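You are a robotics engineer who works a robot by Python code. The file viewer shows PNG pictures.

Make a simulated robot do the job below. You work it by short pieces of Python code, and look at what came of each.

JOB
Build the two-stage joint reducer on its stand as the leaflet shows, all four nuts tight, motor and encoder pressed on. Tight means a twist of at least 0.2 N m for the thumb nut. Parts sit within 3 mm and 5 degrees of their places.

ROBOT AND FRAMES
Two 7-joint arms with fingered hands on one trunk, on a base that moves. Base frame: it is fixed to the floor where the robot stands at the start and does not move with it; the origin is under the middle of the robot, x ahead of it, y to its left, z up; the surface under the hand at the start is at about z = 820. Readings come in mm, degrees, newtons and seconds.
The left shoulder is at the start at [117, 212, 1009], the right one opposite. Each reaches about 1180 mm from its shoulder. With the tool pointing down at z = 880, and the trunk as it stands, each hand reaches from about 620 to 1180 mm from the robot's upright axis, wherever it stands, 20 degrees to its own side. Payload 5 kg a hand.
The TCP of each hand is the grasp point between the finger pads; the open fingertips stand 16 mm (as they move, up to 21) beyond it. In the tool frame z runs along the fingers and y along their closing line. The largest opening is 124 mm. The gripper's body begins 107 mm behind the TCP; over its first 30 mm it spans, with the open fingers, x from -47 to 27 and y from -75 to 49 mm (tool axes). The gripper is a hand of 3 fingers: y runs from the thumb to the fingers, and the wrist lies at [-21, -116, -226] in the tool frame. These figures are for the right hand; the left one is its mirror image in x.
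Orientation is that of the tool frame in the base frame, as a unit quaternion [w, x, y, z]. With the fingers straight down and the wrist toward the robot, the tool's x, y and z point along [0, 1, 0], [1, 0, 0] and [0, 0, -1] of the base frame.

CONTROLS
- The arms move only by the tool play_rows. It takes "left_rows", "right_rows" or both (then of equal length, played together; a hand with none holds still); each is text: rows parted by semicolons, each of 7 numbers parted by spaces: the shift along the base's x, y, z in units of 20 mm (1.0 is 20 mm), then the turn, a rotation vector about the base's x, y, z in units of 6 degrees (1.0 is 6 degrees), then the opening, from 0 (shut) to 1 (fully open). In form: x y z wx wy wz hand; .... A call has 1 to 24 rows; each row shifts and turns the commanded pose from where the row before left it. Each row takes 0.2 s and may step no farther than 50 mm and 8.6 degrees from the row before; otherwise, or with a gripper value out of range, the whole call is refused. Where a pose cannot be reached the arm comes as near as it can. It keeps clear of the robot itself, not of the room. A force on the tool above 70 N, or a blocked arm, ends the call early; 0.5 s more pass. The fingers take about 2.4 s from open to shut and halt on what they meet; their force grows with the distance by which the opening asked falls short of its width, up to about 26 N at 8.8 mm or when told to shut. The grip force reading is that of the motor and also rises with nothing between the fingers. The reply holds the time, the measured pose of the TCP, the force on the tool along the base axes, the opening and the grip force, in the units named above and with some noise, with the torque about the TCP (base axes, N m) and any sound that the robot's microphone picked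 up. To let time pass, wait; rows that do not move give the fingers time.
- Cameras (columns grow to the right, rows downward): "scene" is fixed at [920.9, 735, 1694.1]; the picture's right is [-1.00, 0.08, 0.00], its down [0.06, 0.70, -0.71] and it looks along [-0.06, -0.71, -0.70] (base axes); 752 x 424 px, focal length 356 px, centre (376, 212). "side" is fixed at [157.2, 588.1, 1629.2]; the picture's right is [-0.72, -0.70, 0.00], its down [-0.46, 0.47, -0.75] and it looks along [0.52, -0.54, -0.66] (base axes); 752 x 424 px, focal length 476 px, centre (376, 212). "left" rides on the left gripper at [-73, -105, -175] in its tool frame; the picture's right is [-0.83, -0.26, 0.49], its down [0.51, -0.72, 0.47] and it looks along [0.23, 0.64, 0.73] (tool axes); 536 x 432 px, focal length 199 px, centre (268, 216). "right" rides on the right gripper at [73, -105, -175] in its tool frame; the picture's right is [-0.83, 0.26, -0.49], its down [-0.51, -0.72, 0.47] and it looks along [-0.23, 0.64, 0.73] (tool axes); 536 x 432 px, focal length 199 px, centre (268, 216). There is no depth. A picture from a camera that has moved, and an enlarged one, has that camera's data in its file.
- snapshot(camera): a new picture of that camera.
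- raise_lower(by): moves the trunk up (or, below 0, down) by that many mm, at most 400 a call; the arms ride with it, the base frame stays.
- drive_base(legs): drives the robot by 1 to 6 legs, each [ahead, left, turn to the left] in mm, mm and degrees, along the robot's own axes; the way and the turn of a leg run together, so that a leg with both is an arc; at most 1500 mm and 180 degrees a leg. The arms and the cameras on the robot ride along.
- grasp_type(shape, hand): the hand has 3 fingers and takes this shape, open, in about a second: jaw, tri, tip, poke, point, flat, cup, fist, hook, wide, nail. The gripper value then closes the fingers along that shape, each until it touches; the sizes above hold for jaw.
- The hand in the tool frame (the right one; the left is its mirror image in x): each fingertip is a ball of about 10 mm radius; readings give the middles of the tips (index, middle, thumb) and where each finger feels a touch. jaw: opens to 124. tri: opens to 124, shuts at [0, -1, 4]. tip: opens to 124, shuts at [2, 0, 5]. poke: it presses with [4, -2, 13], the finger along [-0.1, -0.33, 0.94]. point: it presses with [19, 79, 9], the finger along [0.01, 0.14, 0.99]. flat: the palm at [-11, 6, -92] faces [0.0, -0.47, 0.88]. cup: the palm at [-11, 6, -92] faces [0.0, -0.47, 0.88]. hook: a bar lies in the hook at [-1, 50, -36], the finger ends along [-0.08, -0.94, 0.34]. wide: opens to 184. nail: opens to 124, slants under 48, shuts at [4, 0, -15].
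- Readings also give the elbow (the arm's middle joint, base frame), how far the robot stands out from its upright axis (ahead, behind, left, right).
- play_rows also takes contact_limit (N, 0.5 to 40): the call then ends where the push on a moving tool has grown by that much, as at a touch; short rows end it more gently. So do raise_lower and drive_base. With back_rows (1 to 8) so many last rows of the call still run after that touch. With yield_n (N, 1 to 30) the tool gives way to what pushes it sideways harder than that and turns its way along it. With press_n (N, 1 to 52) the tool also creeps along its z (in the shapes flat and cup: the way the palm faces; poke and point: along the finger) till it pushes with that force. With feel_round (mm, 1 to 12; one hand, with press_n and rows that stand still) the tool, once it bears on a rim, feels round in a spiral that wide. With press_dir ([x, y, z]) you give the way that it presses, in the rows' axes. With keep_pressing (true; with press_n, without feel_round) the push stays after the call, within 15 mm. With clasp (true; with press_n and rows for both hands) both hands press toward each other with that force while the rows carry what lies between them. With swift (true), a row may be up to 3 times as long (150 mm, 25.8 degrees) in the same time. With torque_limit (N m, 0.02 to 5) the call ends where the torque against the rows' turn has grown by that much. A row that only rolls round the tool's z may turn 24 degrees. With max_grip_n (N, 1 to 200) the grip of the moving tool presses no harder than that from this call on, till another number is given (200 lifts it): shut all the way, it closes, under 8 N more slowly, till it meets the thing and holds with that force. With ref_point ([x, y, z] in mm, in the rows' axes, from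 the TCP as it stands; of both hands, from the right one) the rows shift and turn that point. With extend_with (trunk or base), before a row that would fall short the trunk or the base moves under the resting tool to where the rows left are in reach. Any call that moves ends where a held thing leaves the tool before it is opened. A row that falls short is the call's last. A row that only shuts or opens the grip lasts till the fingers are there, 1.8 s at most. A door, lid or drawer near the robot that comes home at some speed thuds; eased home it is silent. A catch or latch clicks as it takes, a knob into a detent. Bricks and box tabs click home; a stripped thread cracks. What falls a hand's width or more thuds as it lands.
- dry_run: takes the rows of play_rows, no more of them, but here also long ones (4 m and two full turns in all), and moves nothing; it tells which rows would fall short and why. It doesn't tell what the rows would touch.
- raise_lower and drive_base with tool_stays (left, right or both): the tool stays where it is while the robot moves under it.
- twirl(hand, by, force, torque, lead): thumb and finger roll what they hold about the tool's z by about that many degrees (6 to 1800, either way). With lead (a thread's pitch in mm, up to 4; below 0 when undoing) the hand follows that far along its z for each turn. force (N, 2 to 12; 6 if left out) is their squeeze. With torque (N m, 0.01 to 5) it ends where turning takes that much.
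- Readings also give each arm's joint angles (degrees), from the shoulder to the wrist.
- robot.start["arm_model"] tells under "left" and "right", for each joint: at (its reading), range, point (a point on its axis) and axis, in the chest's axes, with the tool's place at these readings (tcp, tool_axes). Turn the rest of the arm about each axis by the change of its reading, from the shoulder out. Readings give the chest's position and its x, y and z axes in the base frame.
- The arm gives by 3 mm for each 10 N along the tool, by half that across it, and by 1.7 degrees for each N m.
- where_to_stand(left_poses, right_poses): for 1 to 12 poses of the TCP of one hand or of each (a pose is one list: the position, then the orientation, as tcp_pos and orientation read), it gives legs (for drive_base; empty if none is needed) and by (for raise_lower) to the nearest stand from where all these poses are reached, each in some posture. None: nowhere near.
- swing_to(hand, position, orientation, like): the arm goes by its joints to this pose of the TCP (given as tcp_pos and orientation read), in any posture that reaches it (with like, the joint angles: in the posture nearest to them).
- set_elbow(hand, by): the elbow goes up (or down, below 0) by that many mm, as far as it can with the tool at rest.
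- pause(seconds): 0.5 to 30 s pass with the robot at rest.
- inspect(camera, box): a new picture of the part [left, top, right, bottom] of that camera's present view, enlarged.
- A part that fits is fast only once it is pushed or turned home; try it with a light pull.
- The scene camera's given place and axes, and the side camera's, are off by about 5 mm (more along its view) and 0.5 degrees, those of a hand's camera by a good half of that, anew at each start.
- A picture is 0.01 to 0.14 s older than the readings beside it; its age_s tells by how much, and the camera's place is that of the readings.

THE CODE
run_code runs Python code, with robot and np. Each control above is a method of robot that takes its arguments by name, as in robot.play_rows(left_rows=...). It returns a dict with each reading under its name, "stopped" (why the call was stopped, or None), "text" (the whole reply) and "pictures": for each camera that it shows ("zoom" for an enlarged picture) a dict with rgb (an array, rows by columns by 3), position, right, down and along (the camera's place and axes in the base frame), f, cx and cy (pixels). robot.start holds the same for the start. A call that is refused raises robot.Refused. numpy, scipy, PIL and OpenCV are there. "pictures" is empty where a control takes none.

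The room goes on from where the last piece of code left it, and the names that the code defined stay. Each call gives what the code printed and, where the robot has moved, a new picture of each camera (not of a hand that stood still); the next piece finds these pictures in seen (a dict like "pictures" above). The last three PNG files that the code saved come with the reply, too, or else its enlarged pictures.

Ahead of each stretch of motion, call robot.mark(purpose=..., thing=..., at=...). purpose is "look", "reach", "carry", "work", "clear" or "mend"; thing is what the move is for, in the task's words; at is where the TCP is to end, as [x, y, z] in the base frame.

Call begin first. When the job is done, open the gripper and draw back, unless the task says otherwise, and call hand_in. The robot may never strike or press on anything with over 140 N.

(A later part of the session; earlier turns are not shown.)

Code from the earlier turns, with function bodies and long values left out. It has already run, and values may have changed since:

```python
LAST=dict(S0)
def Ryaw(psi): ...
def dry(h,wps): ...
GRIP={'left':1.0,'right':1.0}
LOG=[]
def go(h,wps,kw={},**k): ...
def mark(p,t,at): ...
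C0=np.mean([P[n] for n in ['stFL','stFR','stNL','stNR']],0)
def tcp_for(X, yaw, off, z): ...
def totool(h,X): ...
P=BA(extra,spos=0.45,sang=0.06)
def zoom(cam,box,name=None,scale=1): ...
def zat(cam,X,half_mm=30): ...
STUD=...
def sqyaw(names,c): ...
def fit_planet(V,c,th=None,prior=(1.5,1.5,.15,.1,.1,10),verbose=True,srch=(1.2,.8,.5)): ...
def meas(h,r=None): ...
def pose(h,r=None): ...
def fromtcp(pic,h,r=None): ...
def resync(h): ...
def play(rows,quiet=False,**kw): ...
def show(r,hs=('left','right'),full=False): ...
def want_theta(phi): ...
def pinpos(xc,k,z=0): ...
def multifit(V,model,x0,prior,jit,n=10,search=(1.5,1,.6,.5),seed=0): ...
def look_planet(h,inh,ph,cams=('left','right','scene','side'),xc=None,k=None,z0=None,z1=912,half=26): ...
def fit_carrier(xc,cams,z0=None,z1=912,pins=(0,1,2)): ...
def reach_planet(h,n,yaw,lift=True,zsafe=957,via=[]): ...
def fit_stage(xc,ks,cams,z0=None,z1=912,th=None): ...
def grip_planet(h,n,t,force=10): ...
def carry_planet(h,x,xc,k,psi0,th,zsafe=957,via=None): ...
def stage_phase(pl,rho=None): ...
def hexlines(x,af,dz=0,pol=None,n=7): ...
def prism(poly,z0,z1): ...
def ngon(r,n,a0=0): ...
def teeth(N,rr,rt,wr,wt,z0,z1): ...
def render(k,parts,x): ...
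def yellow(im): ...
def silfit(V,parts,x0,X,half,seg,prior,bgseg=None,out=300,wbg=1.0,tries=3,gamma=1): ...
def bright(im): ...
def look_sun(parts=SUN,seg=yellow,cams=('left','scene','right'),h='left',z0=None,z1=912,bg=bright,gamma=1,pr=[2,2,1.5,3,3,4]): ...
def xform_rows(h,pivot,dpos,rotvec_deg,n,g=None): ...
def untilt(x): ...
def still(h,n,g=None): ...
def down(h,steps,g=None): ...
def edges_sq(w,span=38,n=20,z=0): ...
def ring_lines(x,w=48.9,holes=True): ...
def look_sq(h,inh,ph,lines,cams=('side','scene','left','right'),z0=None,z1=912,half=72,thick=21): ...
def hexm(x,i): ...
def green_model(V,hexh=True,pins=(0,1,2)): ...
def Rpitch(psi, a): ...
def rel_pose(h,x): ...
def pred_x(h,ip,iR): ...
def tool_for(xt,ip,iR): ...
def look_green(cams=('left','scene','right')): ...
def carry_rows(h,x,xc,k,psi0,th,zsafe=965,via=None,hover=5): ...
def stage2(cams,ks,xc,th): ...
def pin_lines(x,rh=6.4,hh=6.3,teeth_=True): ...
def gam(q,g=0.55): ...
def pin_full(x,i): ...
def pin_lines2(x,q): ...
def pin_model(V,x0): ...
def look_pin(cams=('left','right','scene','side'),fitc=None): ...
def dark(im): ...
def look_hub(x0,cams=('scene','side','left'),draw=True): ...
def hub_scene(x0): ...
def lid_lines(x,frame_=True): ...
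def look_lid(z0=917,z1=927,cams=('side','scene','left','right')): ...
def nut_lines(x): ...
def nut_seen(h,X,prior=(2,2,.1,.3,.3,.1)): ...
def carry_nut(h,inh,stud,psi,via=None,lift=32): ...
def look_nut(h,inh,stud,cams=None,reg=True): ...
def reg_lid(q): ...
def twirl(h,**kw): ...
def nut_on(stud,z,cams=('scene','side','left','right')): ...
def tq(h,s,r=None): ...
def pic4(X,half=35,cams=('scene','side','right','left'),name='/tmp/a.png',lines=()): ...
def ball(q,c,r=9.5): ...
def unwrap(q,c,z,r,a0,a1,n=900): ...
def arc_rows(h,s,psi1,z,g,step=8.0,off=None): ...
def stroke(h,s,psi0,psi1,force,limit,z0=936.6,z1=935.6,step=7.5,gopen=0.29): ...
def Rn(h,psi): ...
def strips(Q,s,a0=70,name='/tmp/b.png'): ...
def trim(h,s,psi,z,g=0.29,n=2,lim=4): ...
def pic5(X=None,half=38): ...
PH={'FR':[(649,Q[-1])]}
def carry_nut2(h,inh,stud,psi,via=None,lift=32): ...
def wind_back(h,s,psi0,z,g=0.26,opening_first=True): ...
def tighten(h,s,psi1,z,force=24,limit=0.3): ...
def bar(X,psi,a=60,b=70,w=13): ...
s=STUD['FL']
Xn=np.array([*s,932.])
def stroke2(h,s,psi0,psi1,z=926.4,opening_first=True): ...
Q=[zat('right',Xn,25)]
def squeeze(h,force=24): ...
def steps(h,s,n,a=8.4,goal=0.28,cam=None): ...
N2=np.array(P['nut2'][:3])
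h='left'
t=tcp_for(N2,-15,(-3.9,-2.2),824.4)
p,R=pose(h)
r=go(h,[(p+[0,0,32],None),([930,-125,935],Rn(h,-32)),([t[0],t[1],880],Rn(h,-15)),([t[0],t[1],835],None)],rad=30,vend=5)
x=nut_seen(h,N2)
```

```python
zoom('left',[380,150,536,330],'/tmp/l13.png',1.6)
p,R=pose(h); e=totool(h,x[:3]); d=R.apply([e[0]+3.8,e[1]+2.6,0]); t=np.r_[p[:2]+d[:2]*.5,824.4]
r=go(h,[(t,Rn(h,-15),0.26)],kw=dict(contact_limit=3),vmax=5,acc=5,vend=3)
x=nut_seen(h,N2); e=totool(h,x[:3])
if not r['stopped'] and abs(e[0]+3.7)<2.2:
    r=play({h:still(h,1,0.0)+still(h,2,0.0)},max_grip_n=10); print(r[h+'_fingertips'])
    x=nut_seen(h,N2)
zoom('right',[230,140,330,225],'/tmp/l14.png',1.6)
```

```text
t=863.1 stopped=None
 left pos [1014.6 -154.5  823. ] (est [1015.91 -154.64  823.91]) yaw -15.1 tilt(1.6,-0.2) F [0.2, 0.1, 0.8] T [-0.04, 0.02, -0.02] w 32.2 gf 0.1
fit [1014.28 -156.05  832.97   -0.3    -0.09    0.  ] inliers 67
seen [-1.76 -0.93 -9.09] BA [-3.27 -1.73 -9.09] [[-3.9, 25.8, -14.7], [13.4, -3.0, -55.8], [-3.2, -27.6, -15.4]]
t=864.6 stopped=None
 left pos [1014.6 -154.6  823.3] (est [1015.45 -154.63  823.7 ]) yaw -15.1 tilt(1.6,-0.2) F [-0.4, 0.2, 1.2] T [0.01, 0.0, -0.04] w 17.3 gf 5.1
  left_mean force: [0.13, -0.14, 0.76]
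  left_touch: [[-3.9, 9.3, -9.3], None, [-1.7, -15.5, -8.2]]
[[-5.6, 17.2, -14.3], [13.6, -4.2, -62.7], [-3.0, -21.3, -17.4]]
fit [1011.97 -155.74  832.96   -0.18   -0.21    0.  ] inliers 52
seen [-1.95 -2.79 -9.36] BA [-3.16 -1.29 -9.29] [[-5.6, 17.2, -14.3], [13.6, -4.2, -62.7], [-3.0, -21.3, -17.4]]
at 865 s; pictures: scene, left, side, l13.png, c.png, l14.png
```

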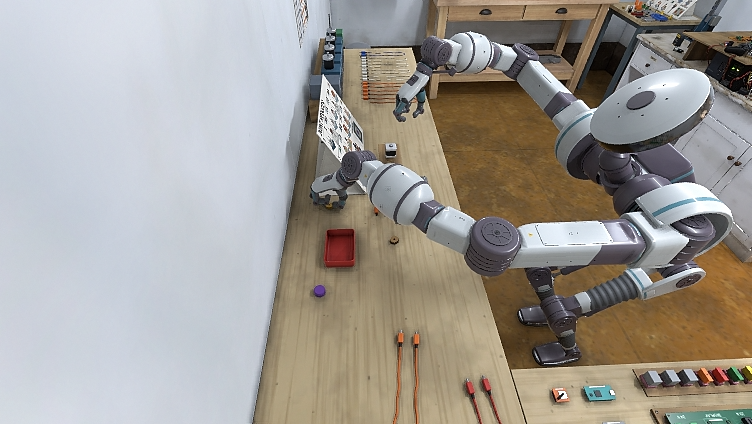

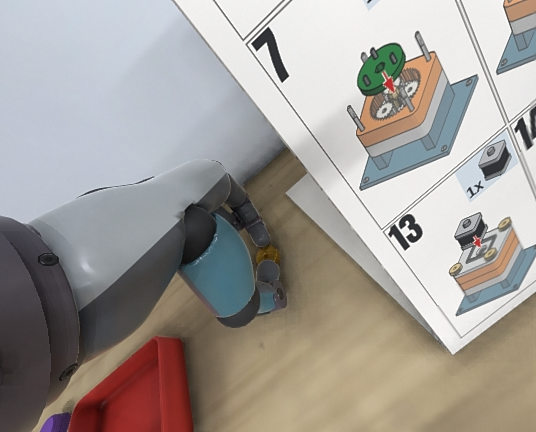

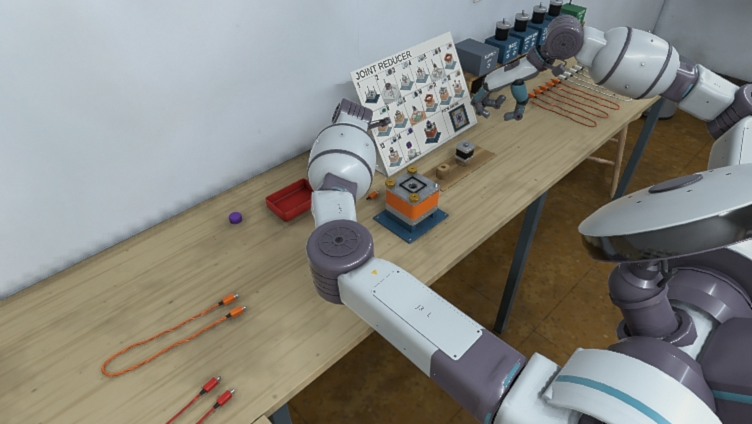

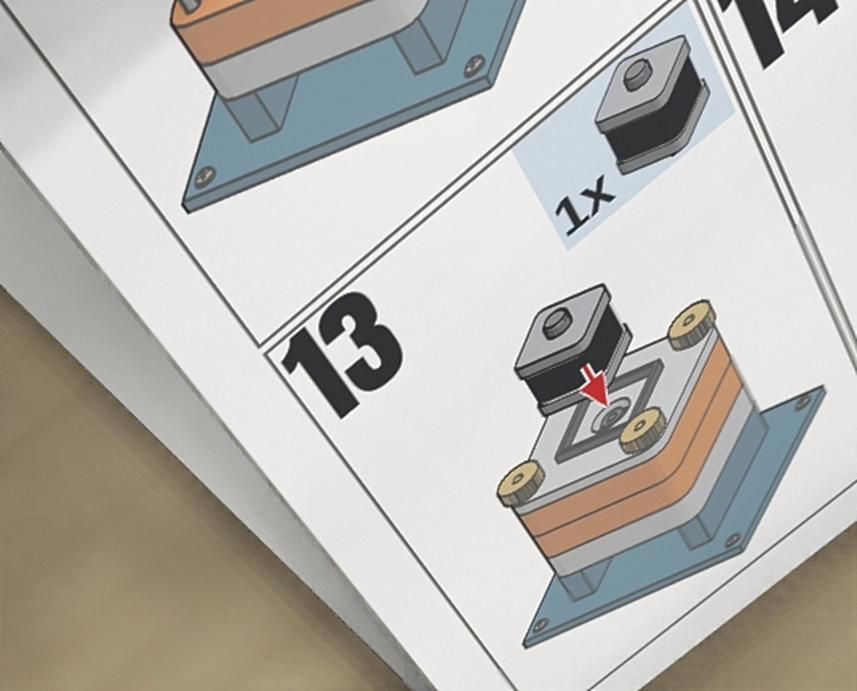

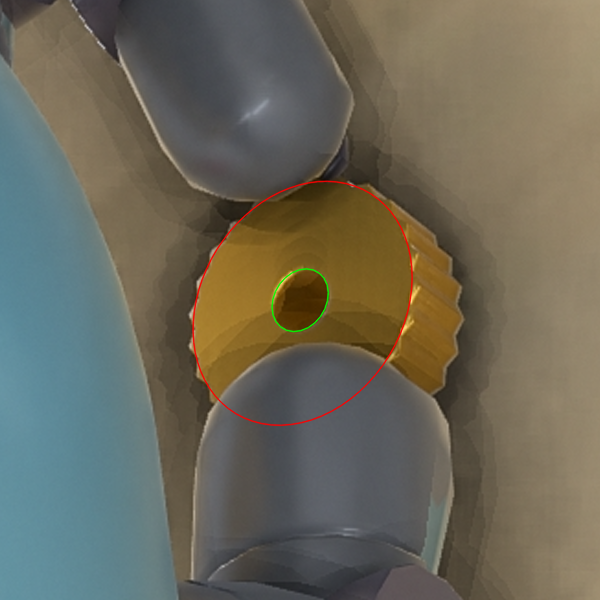

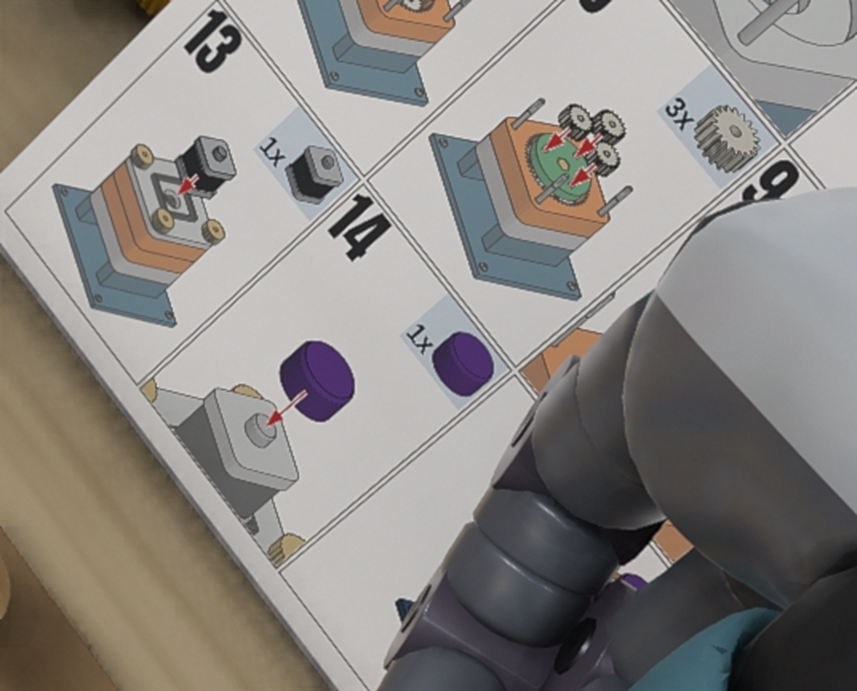

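```python
for i in range(2):
    if LAST['left_finger_force']<8.5: r=play({h:still(h,3,0.0)})
x=nut_seen(h,N2); inh=totool(h,x[:3])+[0,0.3,0.6]; print(inh)
if LAST['left_finger_force']>4:
    r=carry_nut2(h,inh,'NR',-47,via=[([930,-148,925],Rn(h,-17)),([820,-152,962],Rn(h,-25))]); print(r[h+'_fingertips'])
    x,V,bot=look_nut(h,inh,'NR')
```

```text
t=865.3 stopped=None
 left pos [1014.4 -154.8  823.4] (est [1015.08 -154.69  823.59]) yaw -15.1 tilt(1.6,-0.2) F [0.1, 0.3, 1.7] T [-0.01, 0.04, 0.01] w 17.1 gf 5.5
  left_mean force: [0.5, -0.15, 1.98]
  left_touch: [[-4.5, 10.2, -9.3], None, [-1.0, -13.5, -8.8]]
t=866.0 stopped=None
 left pos [1014.4 -154.8  823.4] (est [1014.84 -154.73  823.53]) yaw -15.1 tilt(1.6,-0.2) F [0.7, -1.0, 1.4] T [0.01, -0.01, 0.01] w 17.1 gf 4.8
  left_mean force: [0.21, -0.09, 1.77]
  left_touch: [[-4.1, 9.8, -8.8], None, [-1.1, -13.3, -7.8]]
fit [1011.52 -155.83  832.96   -0.12   -0.21    0.  ] inliers 58
seen [-1.89 -2.65 -9.52] BA [-2.9  -0.74 -9.45] [[-5.6, 17.2, -14.3], [13.6, -4.2, -62.7], [-3.0, -21.3, -17.4]]
[-1.89 -2.35 -8.92]
t=869.3 stopped=None
 left pos [ 685.7 -167.5  939. ] (est [ 685.89 -168.22  939.43]) yaw -47.2 tilt(1.3,-1.3) F [0.0, 0.5, -0.9] T [0.01, 0.01, -0.02] w 15.8 gf 4.6
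  left_touch: [[-4.0, 11.2, -5.7], None, [-2.1, -13.9, -6.0]]
t=869.8 stopped=None
 left pos [ 686.  -168.3  936.6] (est [ 685.93 -168.25  937.47]) yaw -47.2 tilt(1.2,-1.4) F [0.8, -0.3, -1.1] T [0.02, -0.05, 0.01] w 15.9 gf 4.7
  left_touch: [[-4.1, 10.4, -6.1], None, [-1.7, -14.1, -6.3]]
[[-5.6, 17.2, -14.3], [13.2, -3.4, -69.0], [-3.9, -21.4, -16.2]]
reg left [-0.05 -0.18  0.87] 39
reg right [-1.5  -2.65  1.62] 59
fit [ 682.41 -168.38  944.09   -0.26    0.79   -0.  ] inliers 135
bottom [ 682.47 -168.56  931.1 ] to stud [0.31 0.6 ] in hand [-2.67 -2.08 -6.7 ]
at 870 s; pictures: scene, left, side, c.png
```

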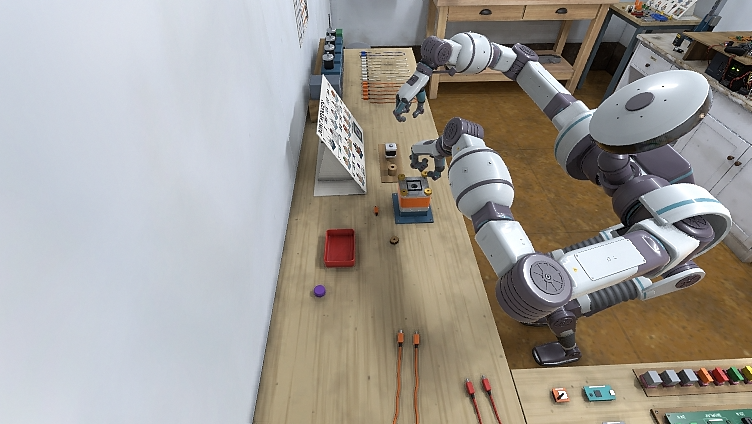

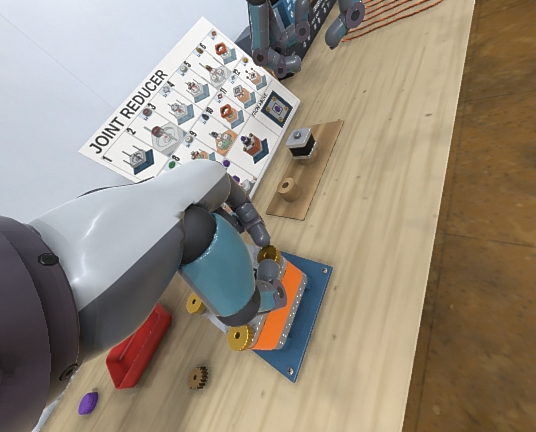

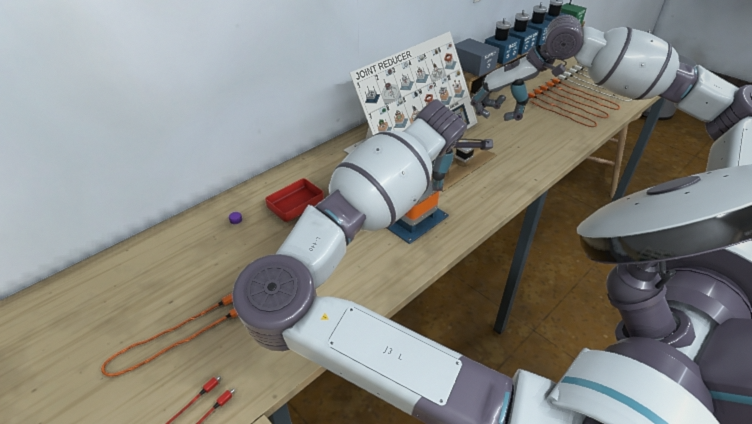

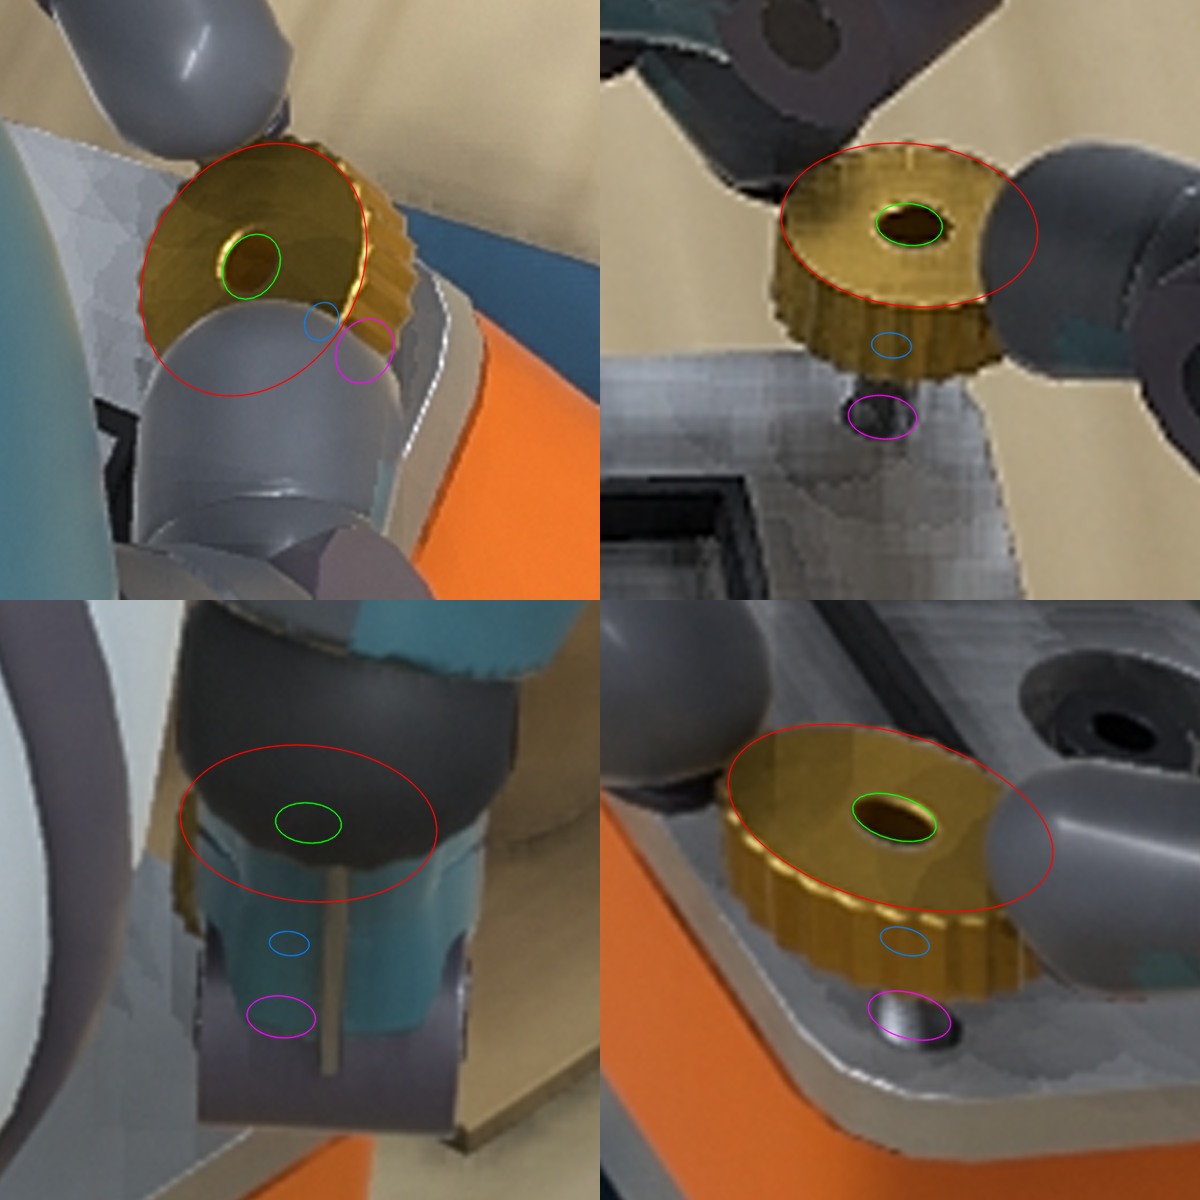

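```python
s=STUD['NR']; Xn=np.array([*s,932.]); inh=np.array([-2.7,-2.3,-7.0])
rows=[[0.7/20,0.5/20,-0.3/20,0,0,0,0]]+down(h,[0.7]+[1]*8)
r=play({h:rows},contact_limit=3); print(r[h+'_fingertips'])
x,V,bot=look_nut(h,inh,'NR',cams=('left','scene','right'))
```

```text
t=872.2 stopped=stopped in row 10 (left hand): the force on the tool changed by as much as was asked; the commanded pose now lies on the row's line, as far along as the tool got
 left pos [ 688.5 -167.5  931.7] (est [ 688.5 -167.5  931.7]) yaw -47.2 tilt(1.4,-1.6) F [0.7, -0.1, 1.4] T [-0.03, 0.0, 0.02] w 15.5 gf 5.9
  left_touch: [[-3.1, 10.3, -6.0], None, [-1.7, -14.0, -6.1]]
  stopped in row 10 (left hand): the force on the tool changed by as much as was asked; the commanded pose now lies on the row's line, as far along as the tool got
[[-5.6, 17.2, -14.3], [13.2, -3.4, -69.0], [-4.7, -22.6, -16.2]]
reg left [-1.14  0.21  1.11] 44
reg right [-1.62 -2.19  1.11] 61
fit [ 683.04 -168.23  938.51   -1.57    1.1     0.  ] inliers 136
bottom [ 683.39 -168.48  925.52] to stud [-0.61  0.52] in hand [-4.51 -2.93 -6.91]
at 872 s; pictures: scene, left, side, c.png
```

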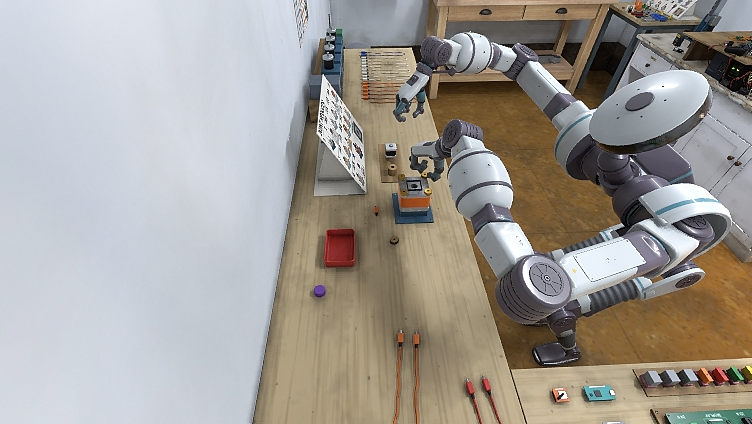

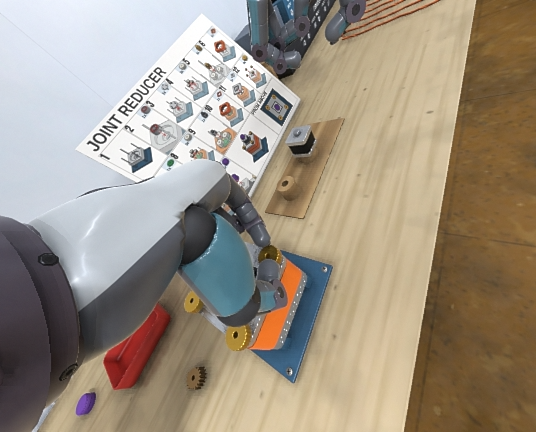

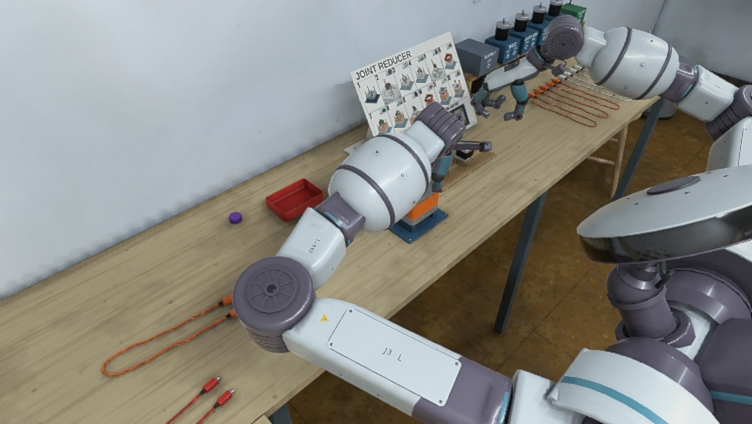

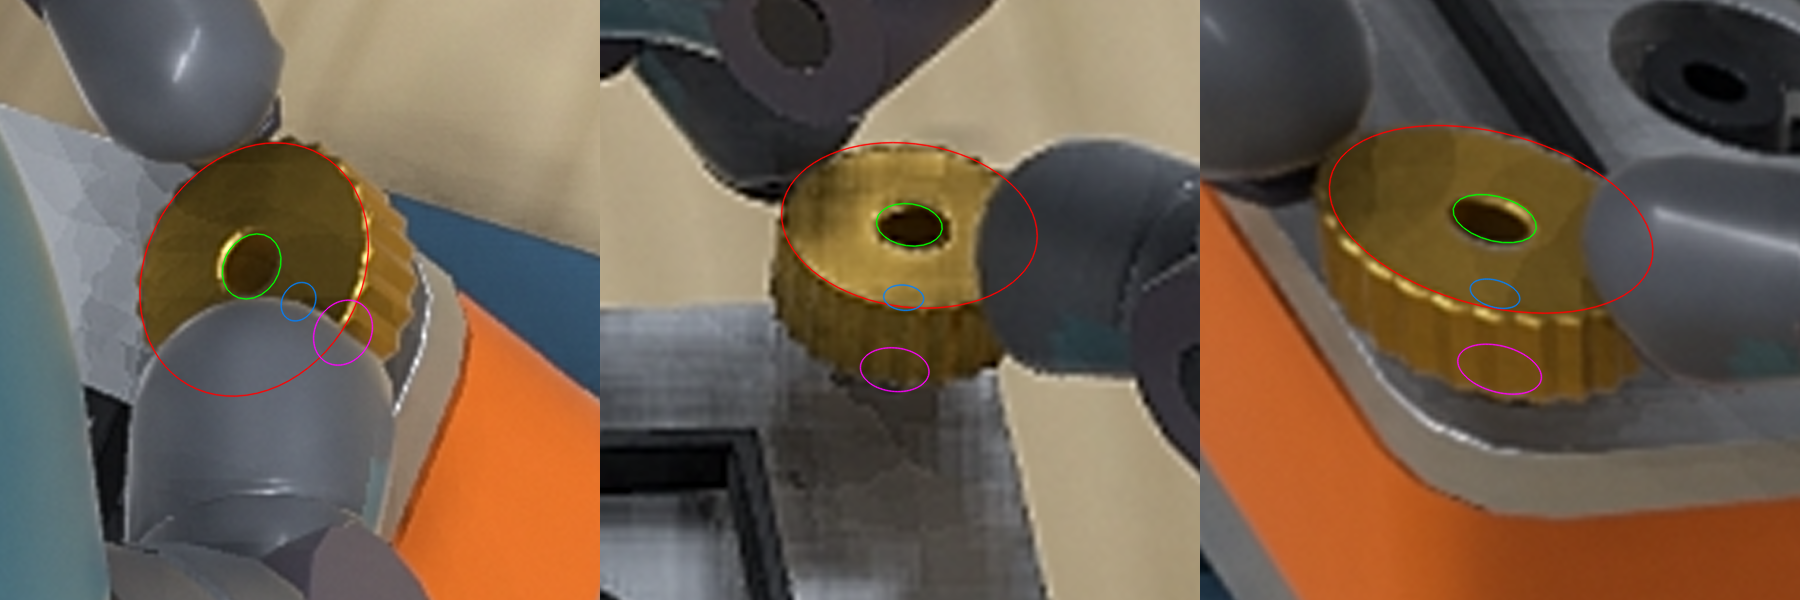

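```python
mark('work','thumb nut',pose(h)[0]-[0,0,5])
r=twirl(h,by=520,force=5,lead=2.2)
x=nut_on('NR',935.9,cams=('scene','left','right')); print('in hand',totool(h,x[:3]))
```

```text
t=906.3 stopped=None
 left pos [ 687.1 -167.5  927.4] (est [ 687.1 -167.5  927.4]) yaw -47.2 tilt(1.4,-1.6) F [-0.1, -0.2, -0.6] T [-0.01, 0.03, 0.02] w 24.4 gf 0.1
  fingers rolled: 517.0
  strokes: 17
[[-5.1, 21.9, -14.4], [12.8, -2.6, -59.4], [-4.1, -24.2, -16.9]]
reg left [-1.03  0.6   0.37] 37
reg right [-1.49 -2.84  1.58] 49
fit [ 682.91 -168.14  935.84    0.11    0.99   -0.  ] inliers 166
nut top 935.8358895378068 gap 1.792978875644053
in hand [-3.52 -2.07 -8.51]
at 906 s; pictures: scene, left, side, c.png
```

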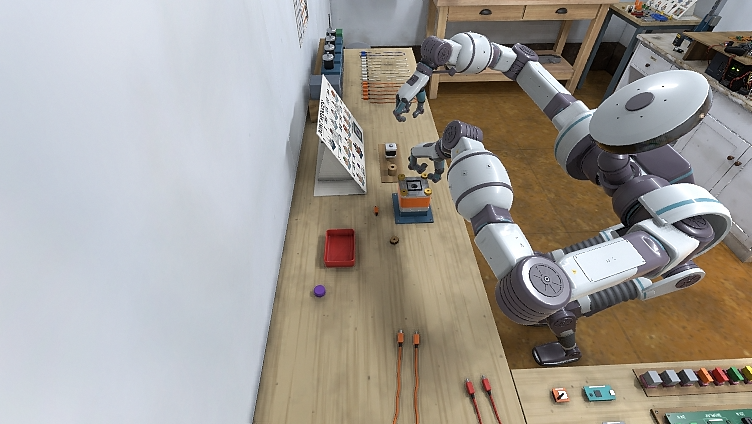

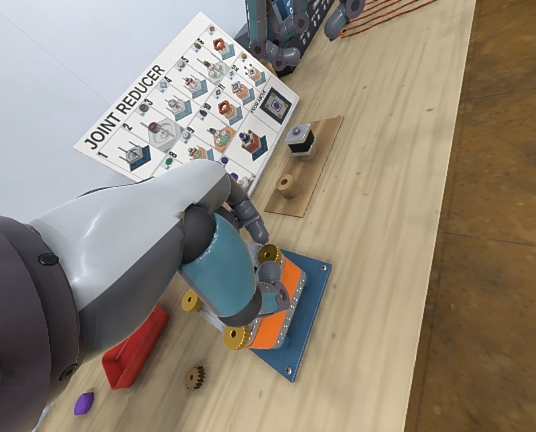

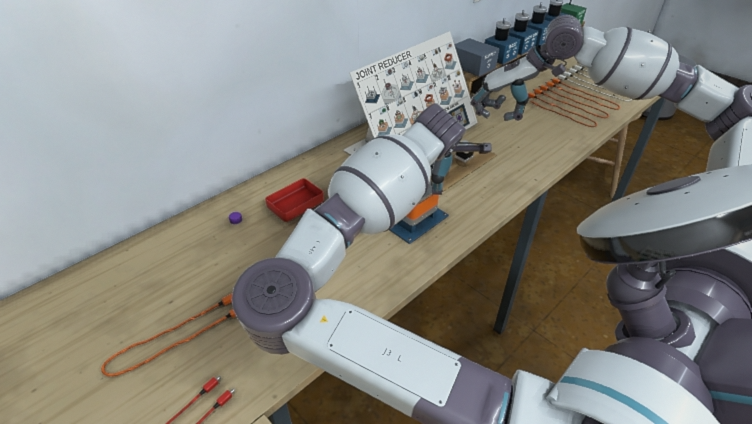

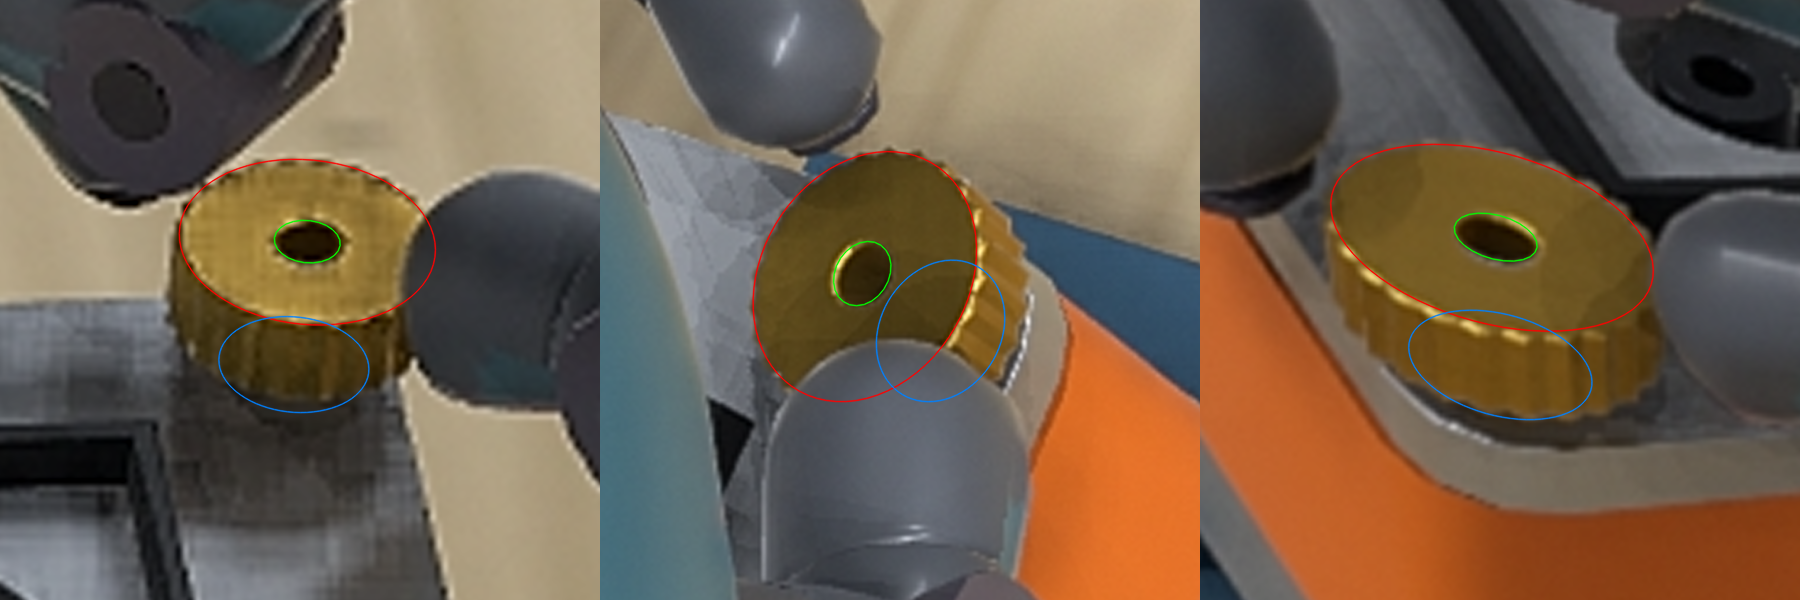

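```python
r=twirl(h,by=400,force=5,lead=1.6)
x=nut_on('NR',934.2,cams=('scene','left','right')); print('in hand',totool(h,x[:3]))
print(dry('left',[((688,-165,926),-8),((685,-172,926),-88)]))
```

```text
t=938.8 stopped=None
 left pos [ 687.3 -167.7  927. ] (est [ 687.3 -167.7  927. ]) yaw -47.2 tilt(1.4,-1.6) F [0.7, -0.6, 0.3] T [0.0, 0.01, 0.01] w 25.5 gf 0.1
  left_mean force: [0.67, -0.64, 0.73]
  fingers rolled: 397.0
  strokes: 15
[[-5.1, 21.9, -14.4], [12.5, -4.5, -60.2], [-4.8, -24.2, -16.8]]
reg left [-0.96  0.59  0.18] 42
reg right [-0.88 -2.6   1.29] 42
fit [ 682.81 -168.3   934.06   -0.98    0.74    0.  ] inliers 138
nut top 934.0613654812242 gap 0.018454819061503258
in hand [-3.71 -2.35 -7.15]
every row is in reach
left fingertips at the last pose, as now bent (base frame): [[681.0, -194.0, 941.0], [698.0, -168.0, 987.0], [681.0, -148.0, 944.0]]
at 939 s; pictures: scene, side, c.png
```

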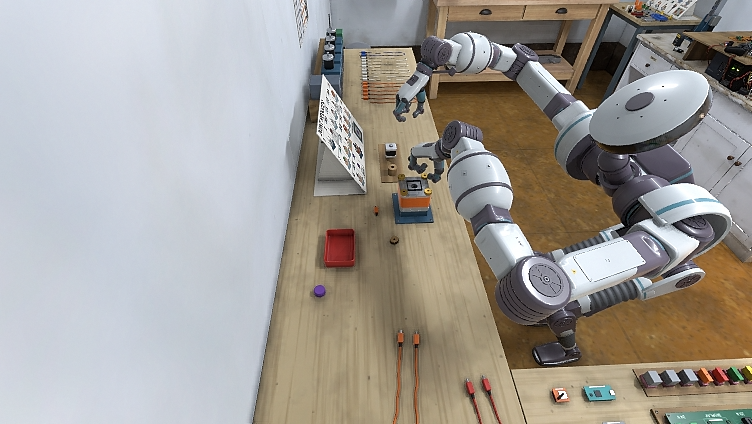

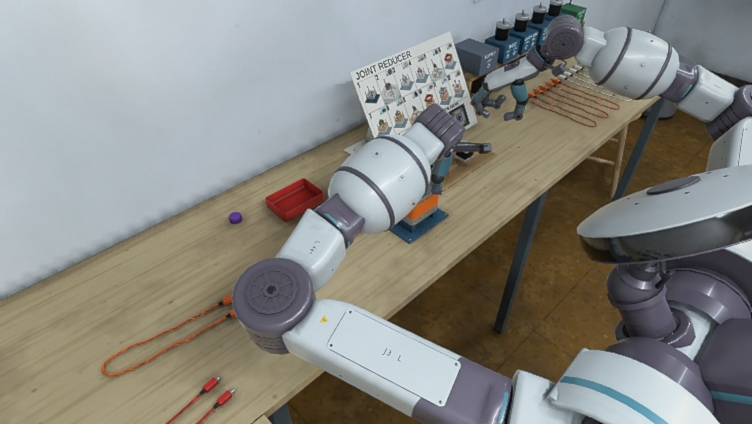

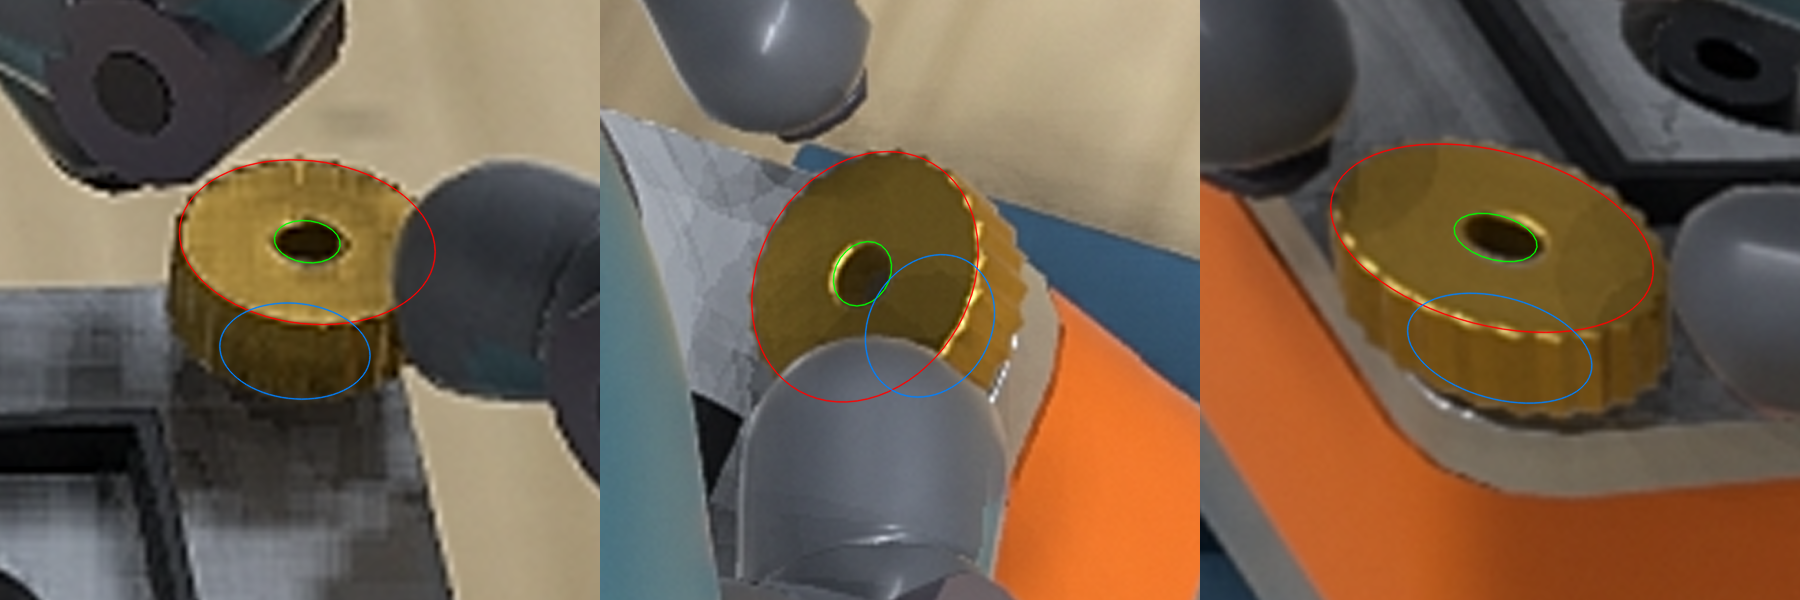

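```python
r=wind_back(h,s,-9,926.0,opening_first=False)
x=nut_seen(h,np.array([*s,934.1])); e=totool(h,x[:3]); o=(-4.3,-3.0)
if abs(e[0]-o[0])>1.3 or abs(e[1]-o[1])>1.8:
    p,R=pose(h); d=R.apply([e[0]-o[0],e[1]-o[1],0]); play({h:[[d[0]/20,d[1]/20,0,0,0,0,GRIP[h]]]},contact_limit=4)
Q=[zat('right',Xn,25)]
r=squeeze(h,26); Q.append(zat('right',Xn,25))
for i in range(4):
    p,R=pose(h); r=play({h:xform_rows(h,[*s,p[2]],[0,0,-0.2],[0,0,-19],3)},torque_limit=max(0.08,0.34-max(0,tq(h,s))),contact_limit=22); print(r[h+'_fingertips'],'tq %.3f'%tq(h,s)); Q.append(zat('right',Xn,25))
    if tq(h,s)>0.27 or np.linalg.norm(r[h+'_ft_force'])>13 or r['stopped']: break
strips(Q,s,a0=190); pic5()
```

```text
t=940.3 stopped=None
 left pos [ 688.5 -165.9  929.5] (est [ 688.5 -165.9  929.5]) yaw -9.0 tilt(1.9,-0.6) F [0.8, -0.3, 0.3] T [0.01, 0.01, 0.0] w 31.3 gf 0.1
fit [ 683.76 -168.    934.14   -0.3    -0.21   -0.  ] inliers 57
seen [-2.85 -4.19 -4.78] BA [-2.95 -5.16 -4.76] [[-3.8, 25.7, -13.9], [12.4, -3.8, -57.8], [-2.7, -26.9, -16.2]]
t=941.0 stopped=None
 left pos [ 686.8 -162.7  928.7] (est [ 687.29 -163.73  929.22]) yaw -8.9 tilt(1.7,-0.6) F [-0.6, 0.0, -0.2] T [0.0, 0.02, -0.04] w 31.3 gf 0.0
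t=943.1 stopped=None
 left pos [ 686.9 -162.4  929.2] (est [ 687.15 -163.26  929.21]) yaw -8.9 tilt(1.7,-0.7) F [0.2, 0.6, 1.9] T [0.03, 0.03, 0.02] w 11.6 gf 25.7
  left_mean force: [0.65, 1.4, 0.51]
  left_touch: [[-11.9, 8.9, -5.0], None, [-6.6, -14.6, -6.2]]
[[-18.0, 12.0, -14.0], [12.9, -5.6, -69.3], [-1.1, -19.3, -16.0]] tq 0.021
t=944.2 stopped=None
 left pos [ 688.6 -162.   929. ] (est [ 688.5  -163.91  929.01]) yaw -27.6 tilt(1.8,-1.3) F [3.3, 3.2, 2.9] T [-0.02, 0.04, 0.11] w 11.7 gf 25.6
  left_touch: [[-17.5, 7.9, -4.4], None, [-7.7, -14.3, -5.8]]
[[-18.6, 13.5, -12.8], [12.8, -1.7, -71.3], [-7.0, -20.2, -15.3]] tq 0.109
t=945.3 stopped=None
 left pos [ 688.2 -167.5  928.3] (est [ 689.05 -166.52  928.63]) yaw -46.7 tilt(1.4,-1.7) F [-2.0, -2.6, 3.8] T [0.05, 0.02, 0.06] w 11.6 gf 25.6
  left_touch: [[-4.0, 11.9, -3.8], None, [-4.0, -14.8, -4.4]]
[[-5.6, 16.8, -12.4], [12.8, -1.7, -71.3], [-9.5, -21.7, -15.7]] tq 0.047
t=946.3 stopped=None
 left pos [ 687.3 -168.7  928.8] (est [ 688.52 -168.66  928.56]) yaw -65.5 tilt(0.6,-1.7) F [-1.8, 1.1, 6.0] T [0.03, 0.02, 0.17] w 12.1 gf 25.7
  left_touch: [[-4.1, 10.9, -4.1], None, [-3.8, -13.7, -5.3]]
[[-4.6, 16.1, -13.1], [12.8, -1.7, -71.3], [-9.5, -21.7, -15.7]] tq 0.174
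t=947.3 stopped=None
 left pos [ 687.5 -170.6  928.2] (est [ 687.81 -170.53  928.3 ]) yaw -84.2 tilt(0.3,-2.2) F [-1.2, 2.7, 5.6] T [0.11, 0.02, 0.37] w 12.3 gf 26.1
  left_touch: [[-6.6, 10.3, -3.4], None, [-2.3, -14.1, -5.1]]
[[-10.4, 16.0, -12.9], [12.8, -1.7, -71.3], [-6.8, -20.7, -16.4]] tq 0.380
at 947 s; pictures: scene, left, side, c.png, b.png, a.png
```

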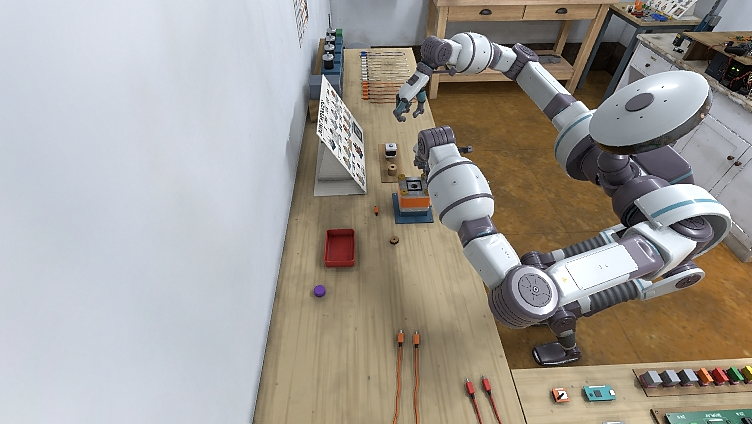

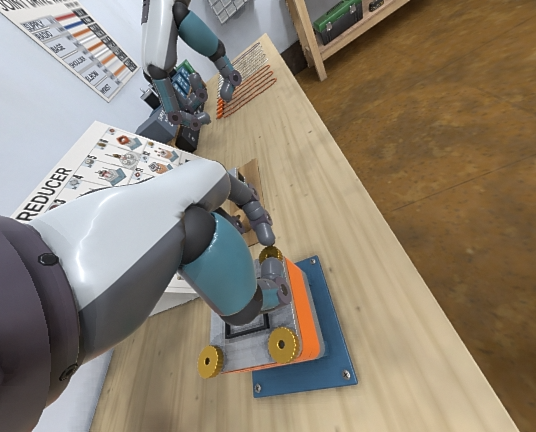

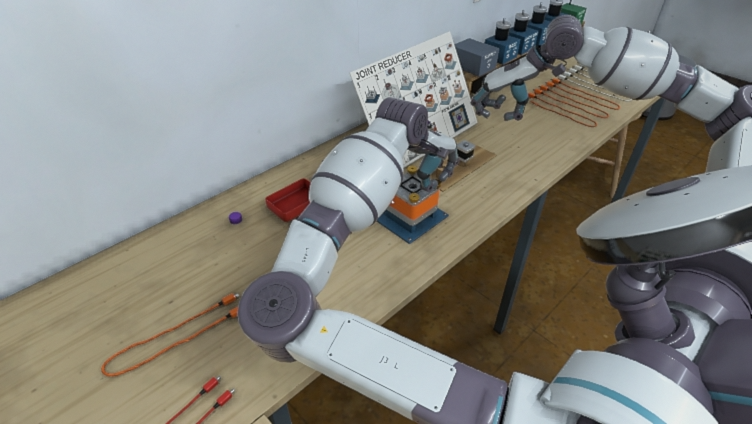

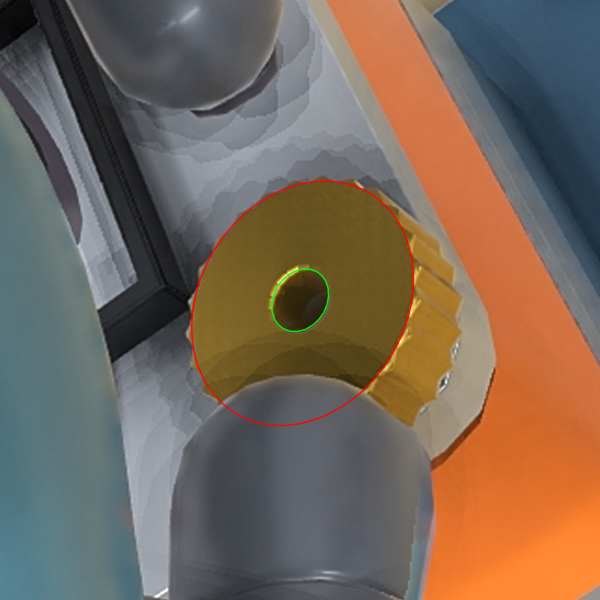

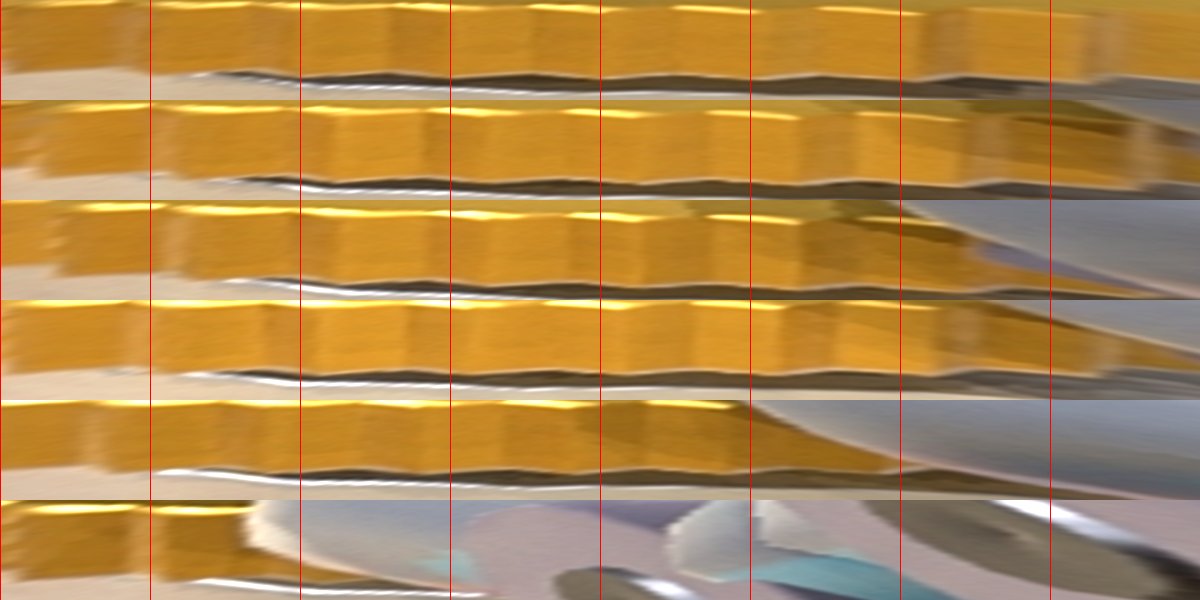

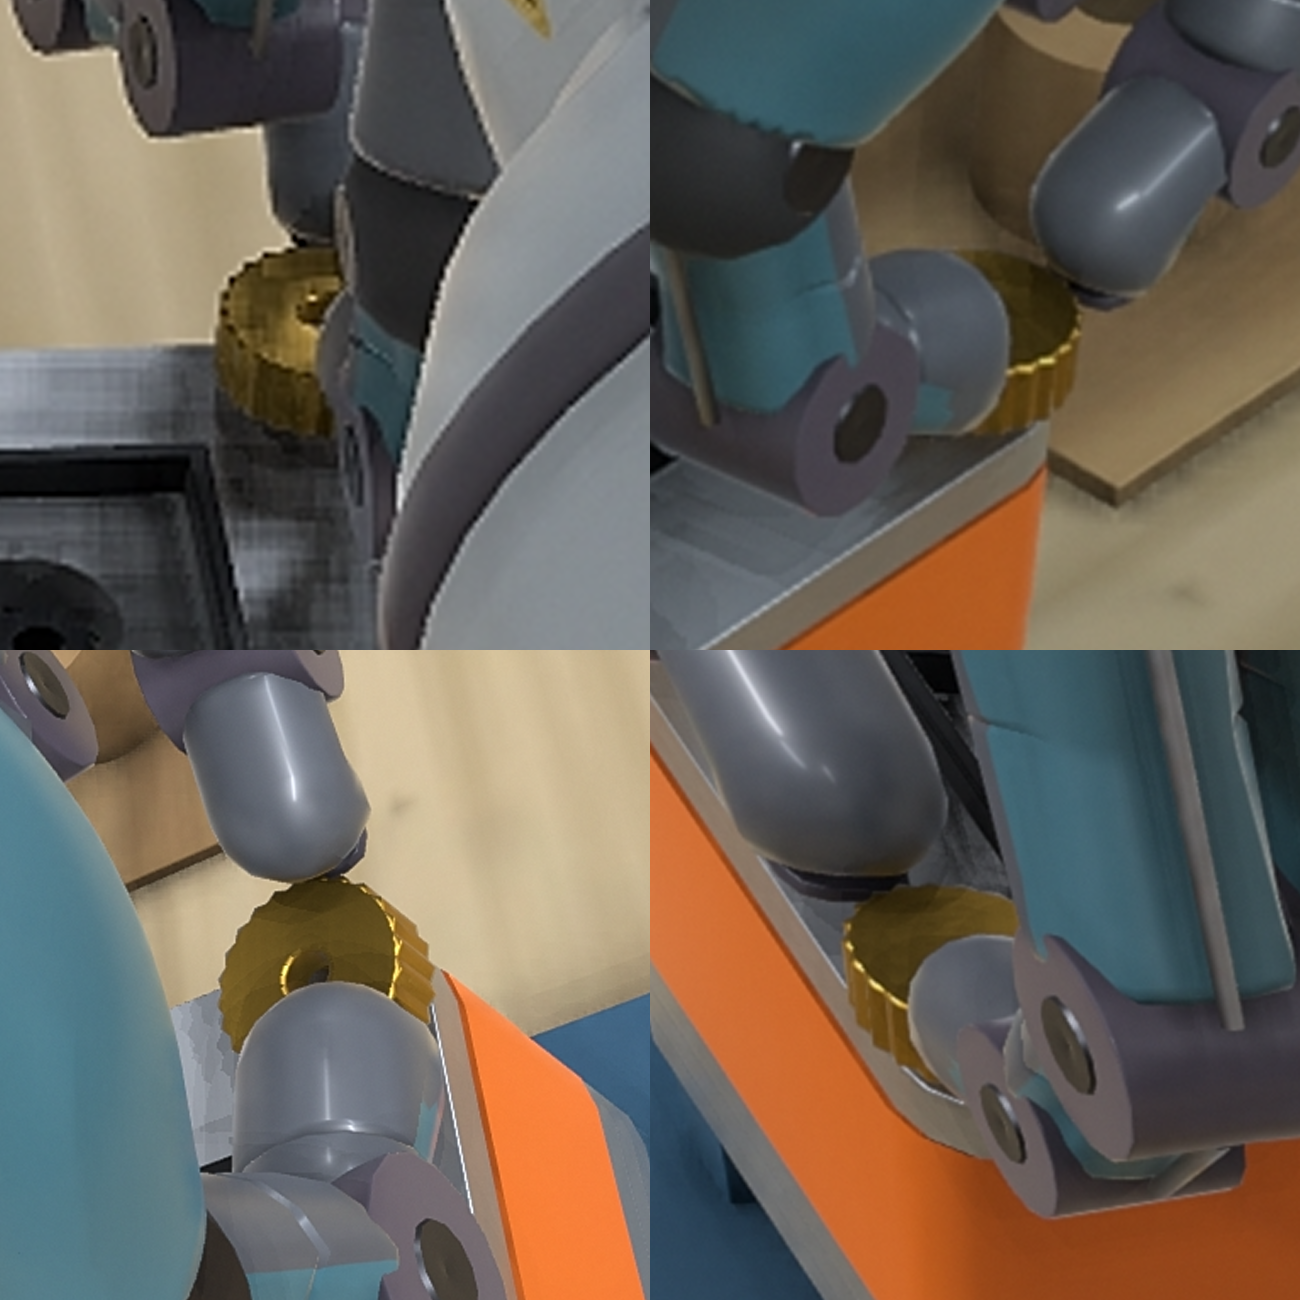

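```python
PH['NR']=[(LAST['time_s'],zat('side',Xn,25))]
def cam_uv(h,p,R,X):
    sg=-1 if h=='left' else 1
    c=p+R.apply([73*sg,-105,-175]); rt=R.apply([-0.83,0.26*sg,-0.49*sg]); dn=R.apply([-0.51*sg,-0.72,0.47]); al=R.apply([-0.23*sg,0.64,0.73])
    d=np.array(X)-c; return np.round([268+199*d@rt/(d@al),216+199*d@dn/(d@al),np.linalg.norm(d)])
E=np.array(P['enc'][:3]); print(E,P['motor'])
for psi in (-40,-55,-70,-85):
    for z in (880,930): print(psi,z,cam_uv('left',np.array([E[0],E[1],z]),Ryaw(psi),[*C0[:2],935]))
print(dry('left',[((688,-170,960),-84),((900,50,950),-70),((E[0],E[1],900),-70),((E[0],E[1],838),-70)]))
```

```text
[1033.8   186.25  833.98] [ 768.7  -416.58  889.71]
-40 880 [1713. -545.  395.]
-40 930 [1145. -160.  413.]
-55 880 [ 772. -208.  425.]
-55 930 [687. -82. 442.]
-70 880 [ 518. -103.  457.]
-70 930 [500. -35. 473.]
-85 880 [394. -42. 489.]
-85 930 [394.   3. 503.]
every row is in reach
left fingertips at the last pose, as now bent (base frame): [[1030.0, 167.0, 849.0], [1046.0, 192.0, 907.0], [1020.0, 203.0, 852.0]]
at 947 s; pictures: scene, side, 1271_zoom.png
```

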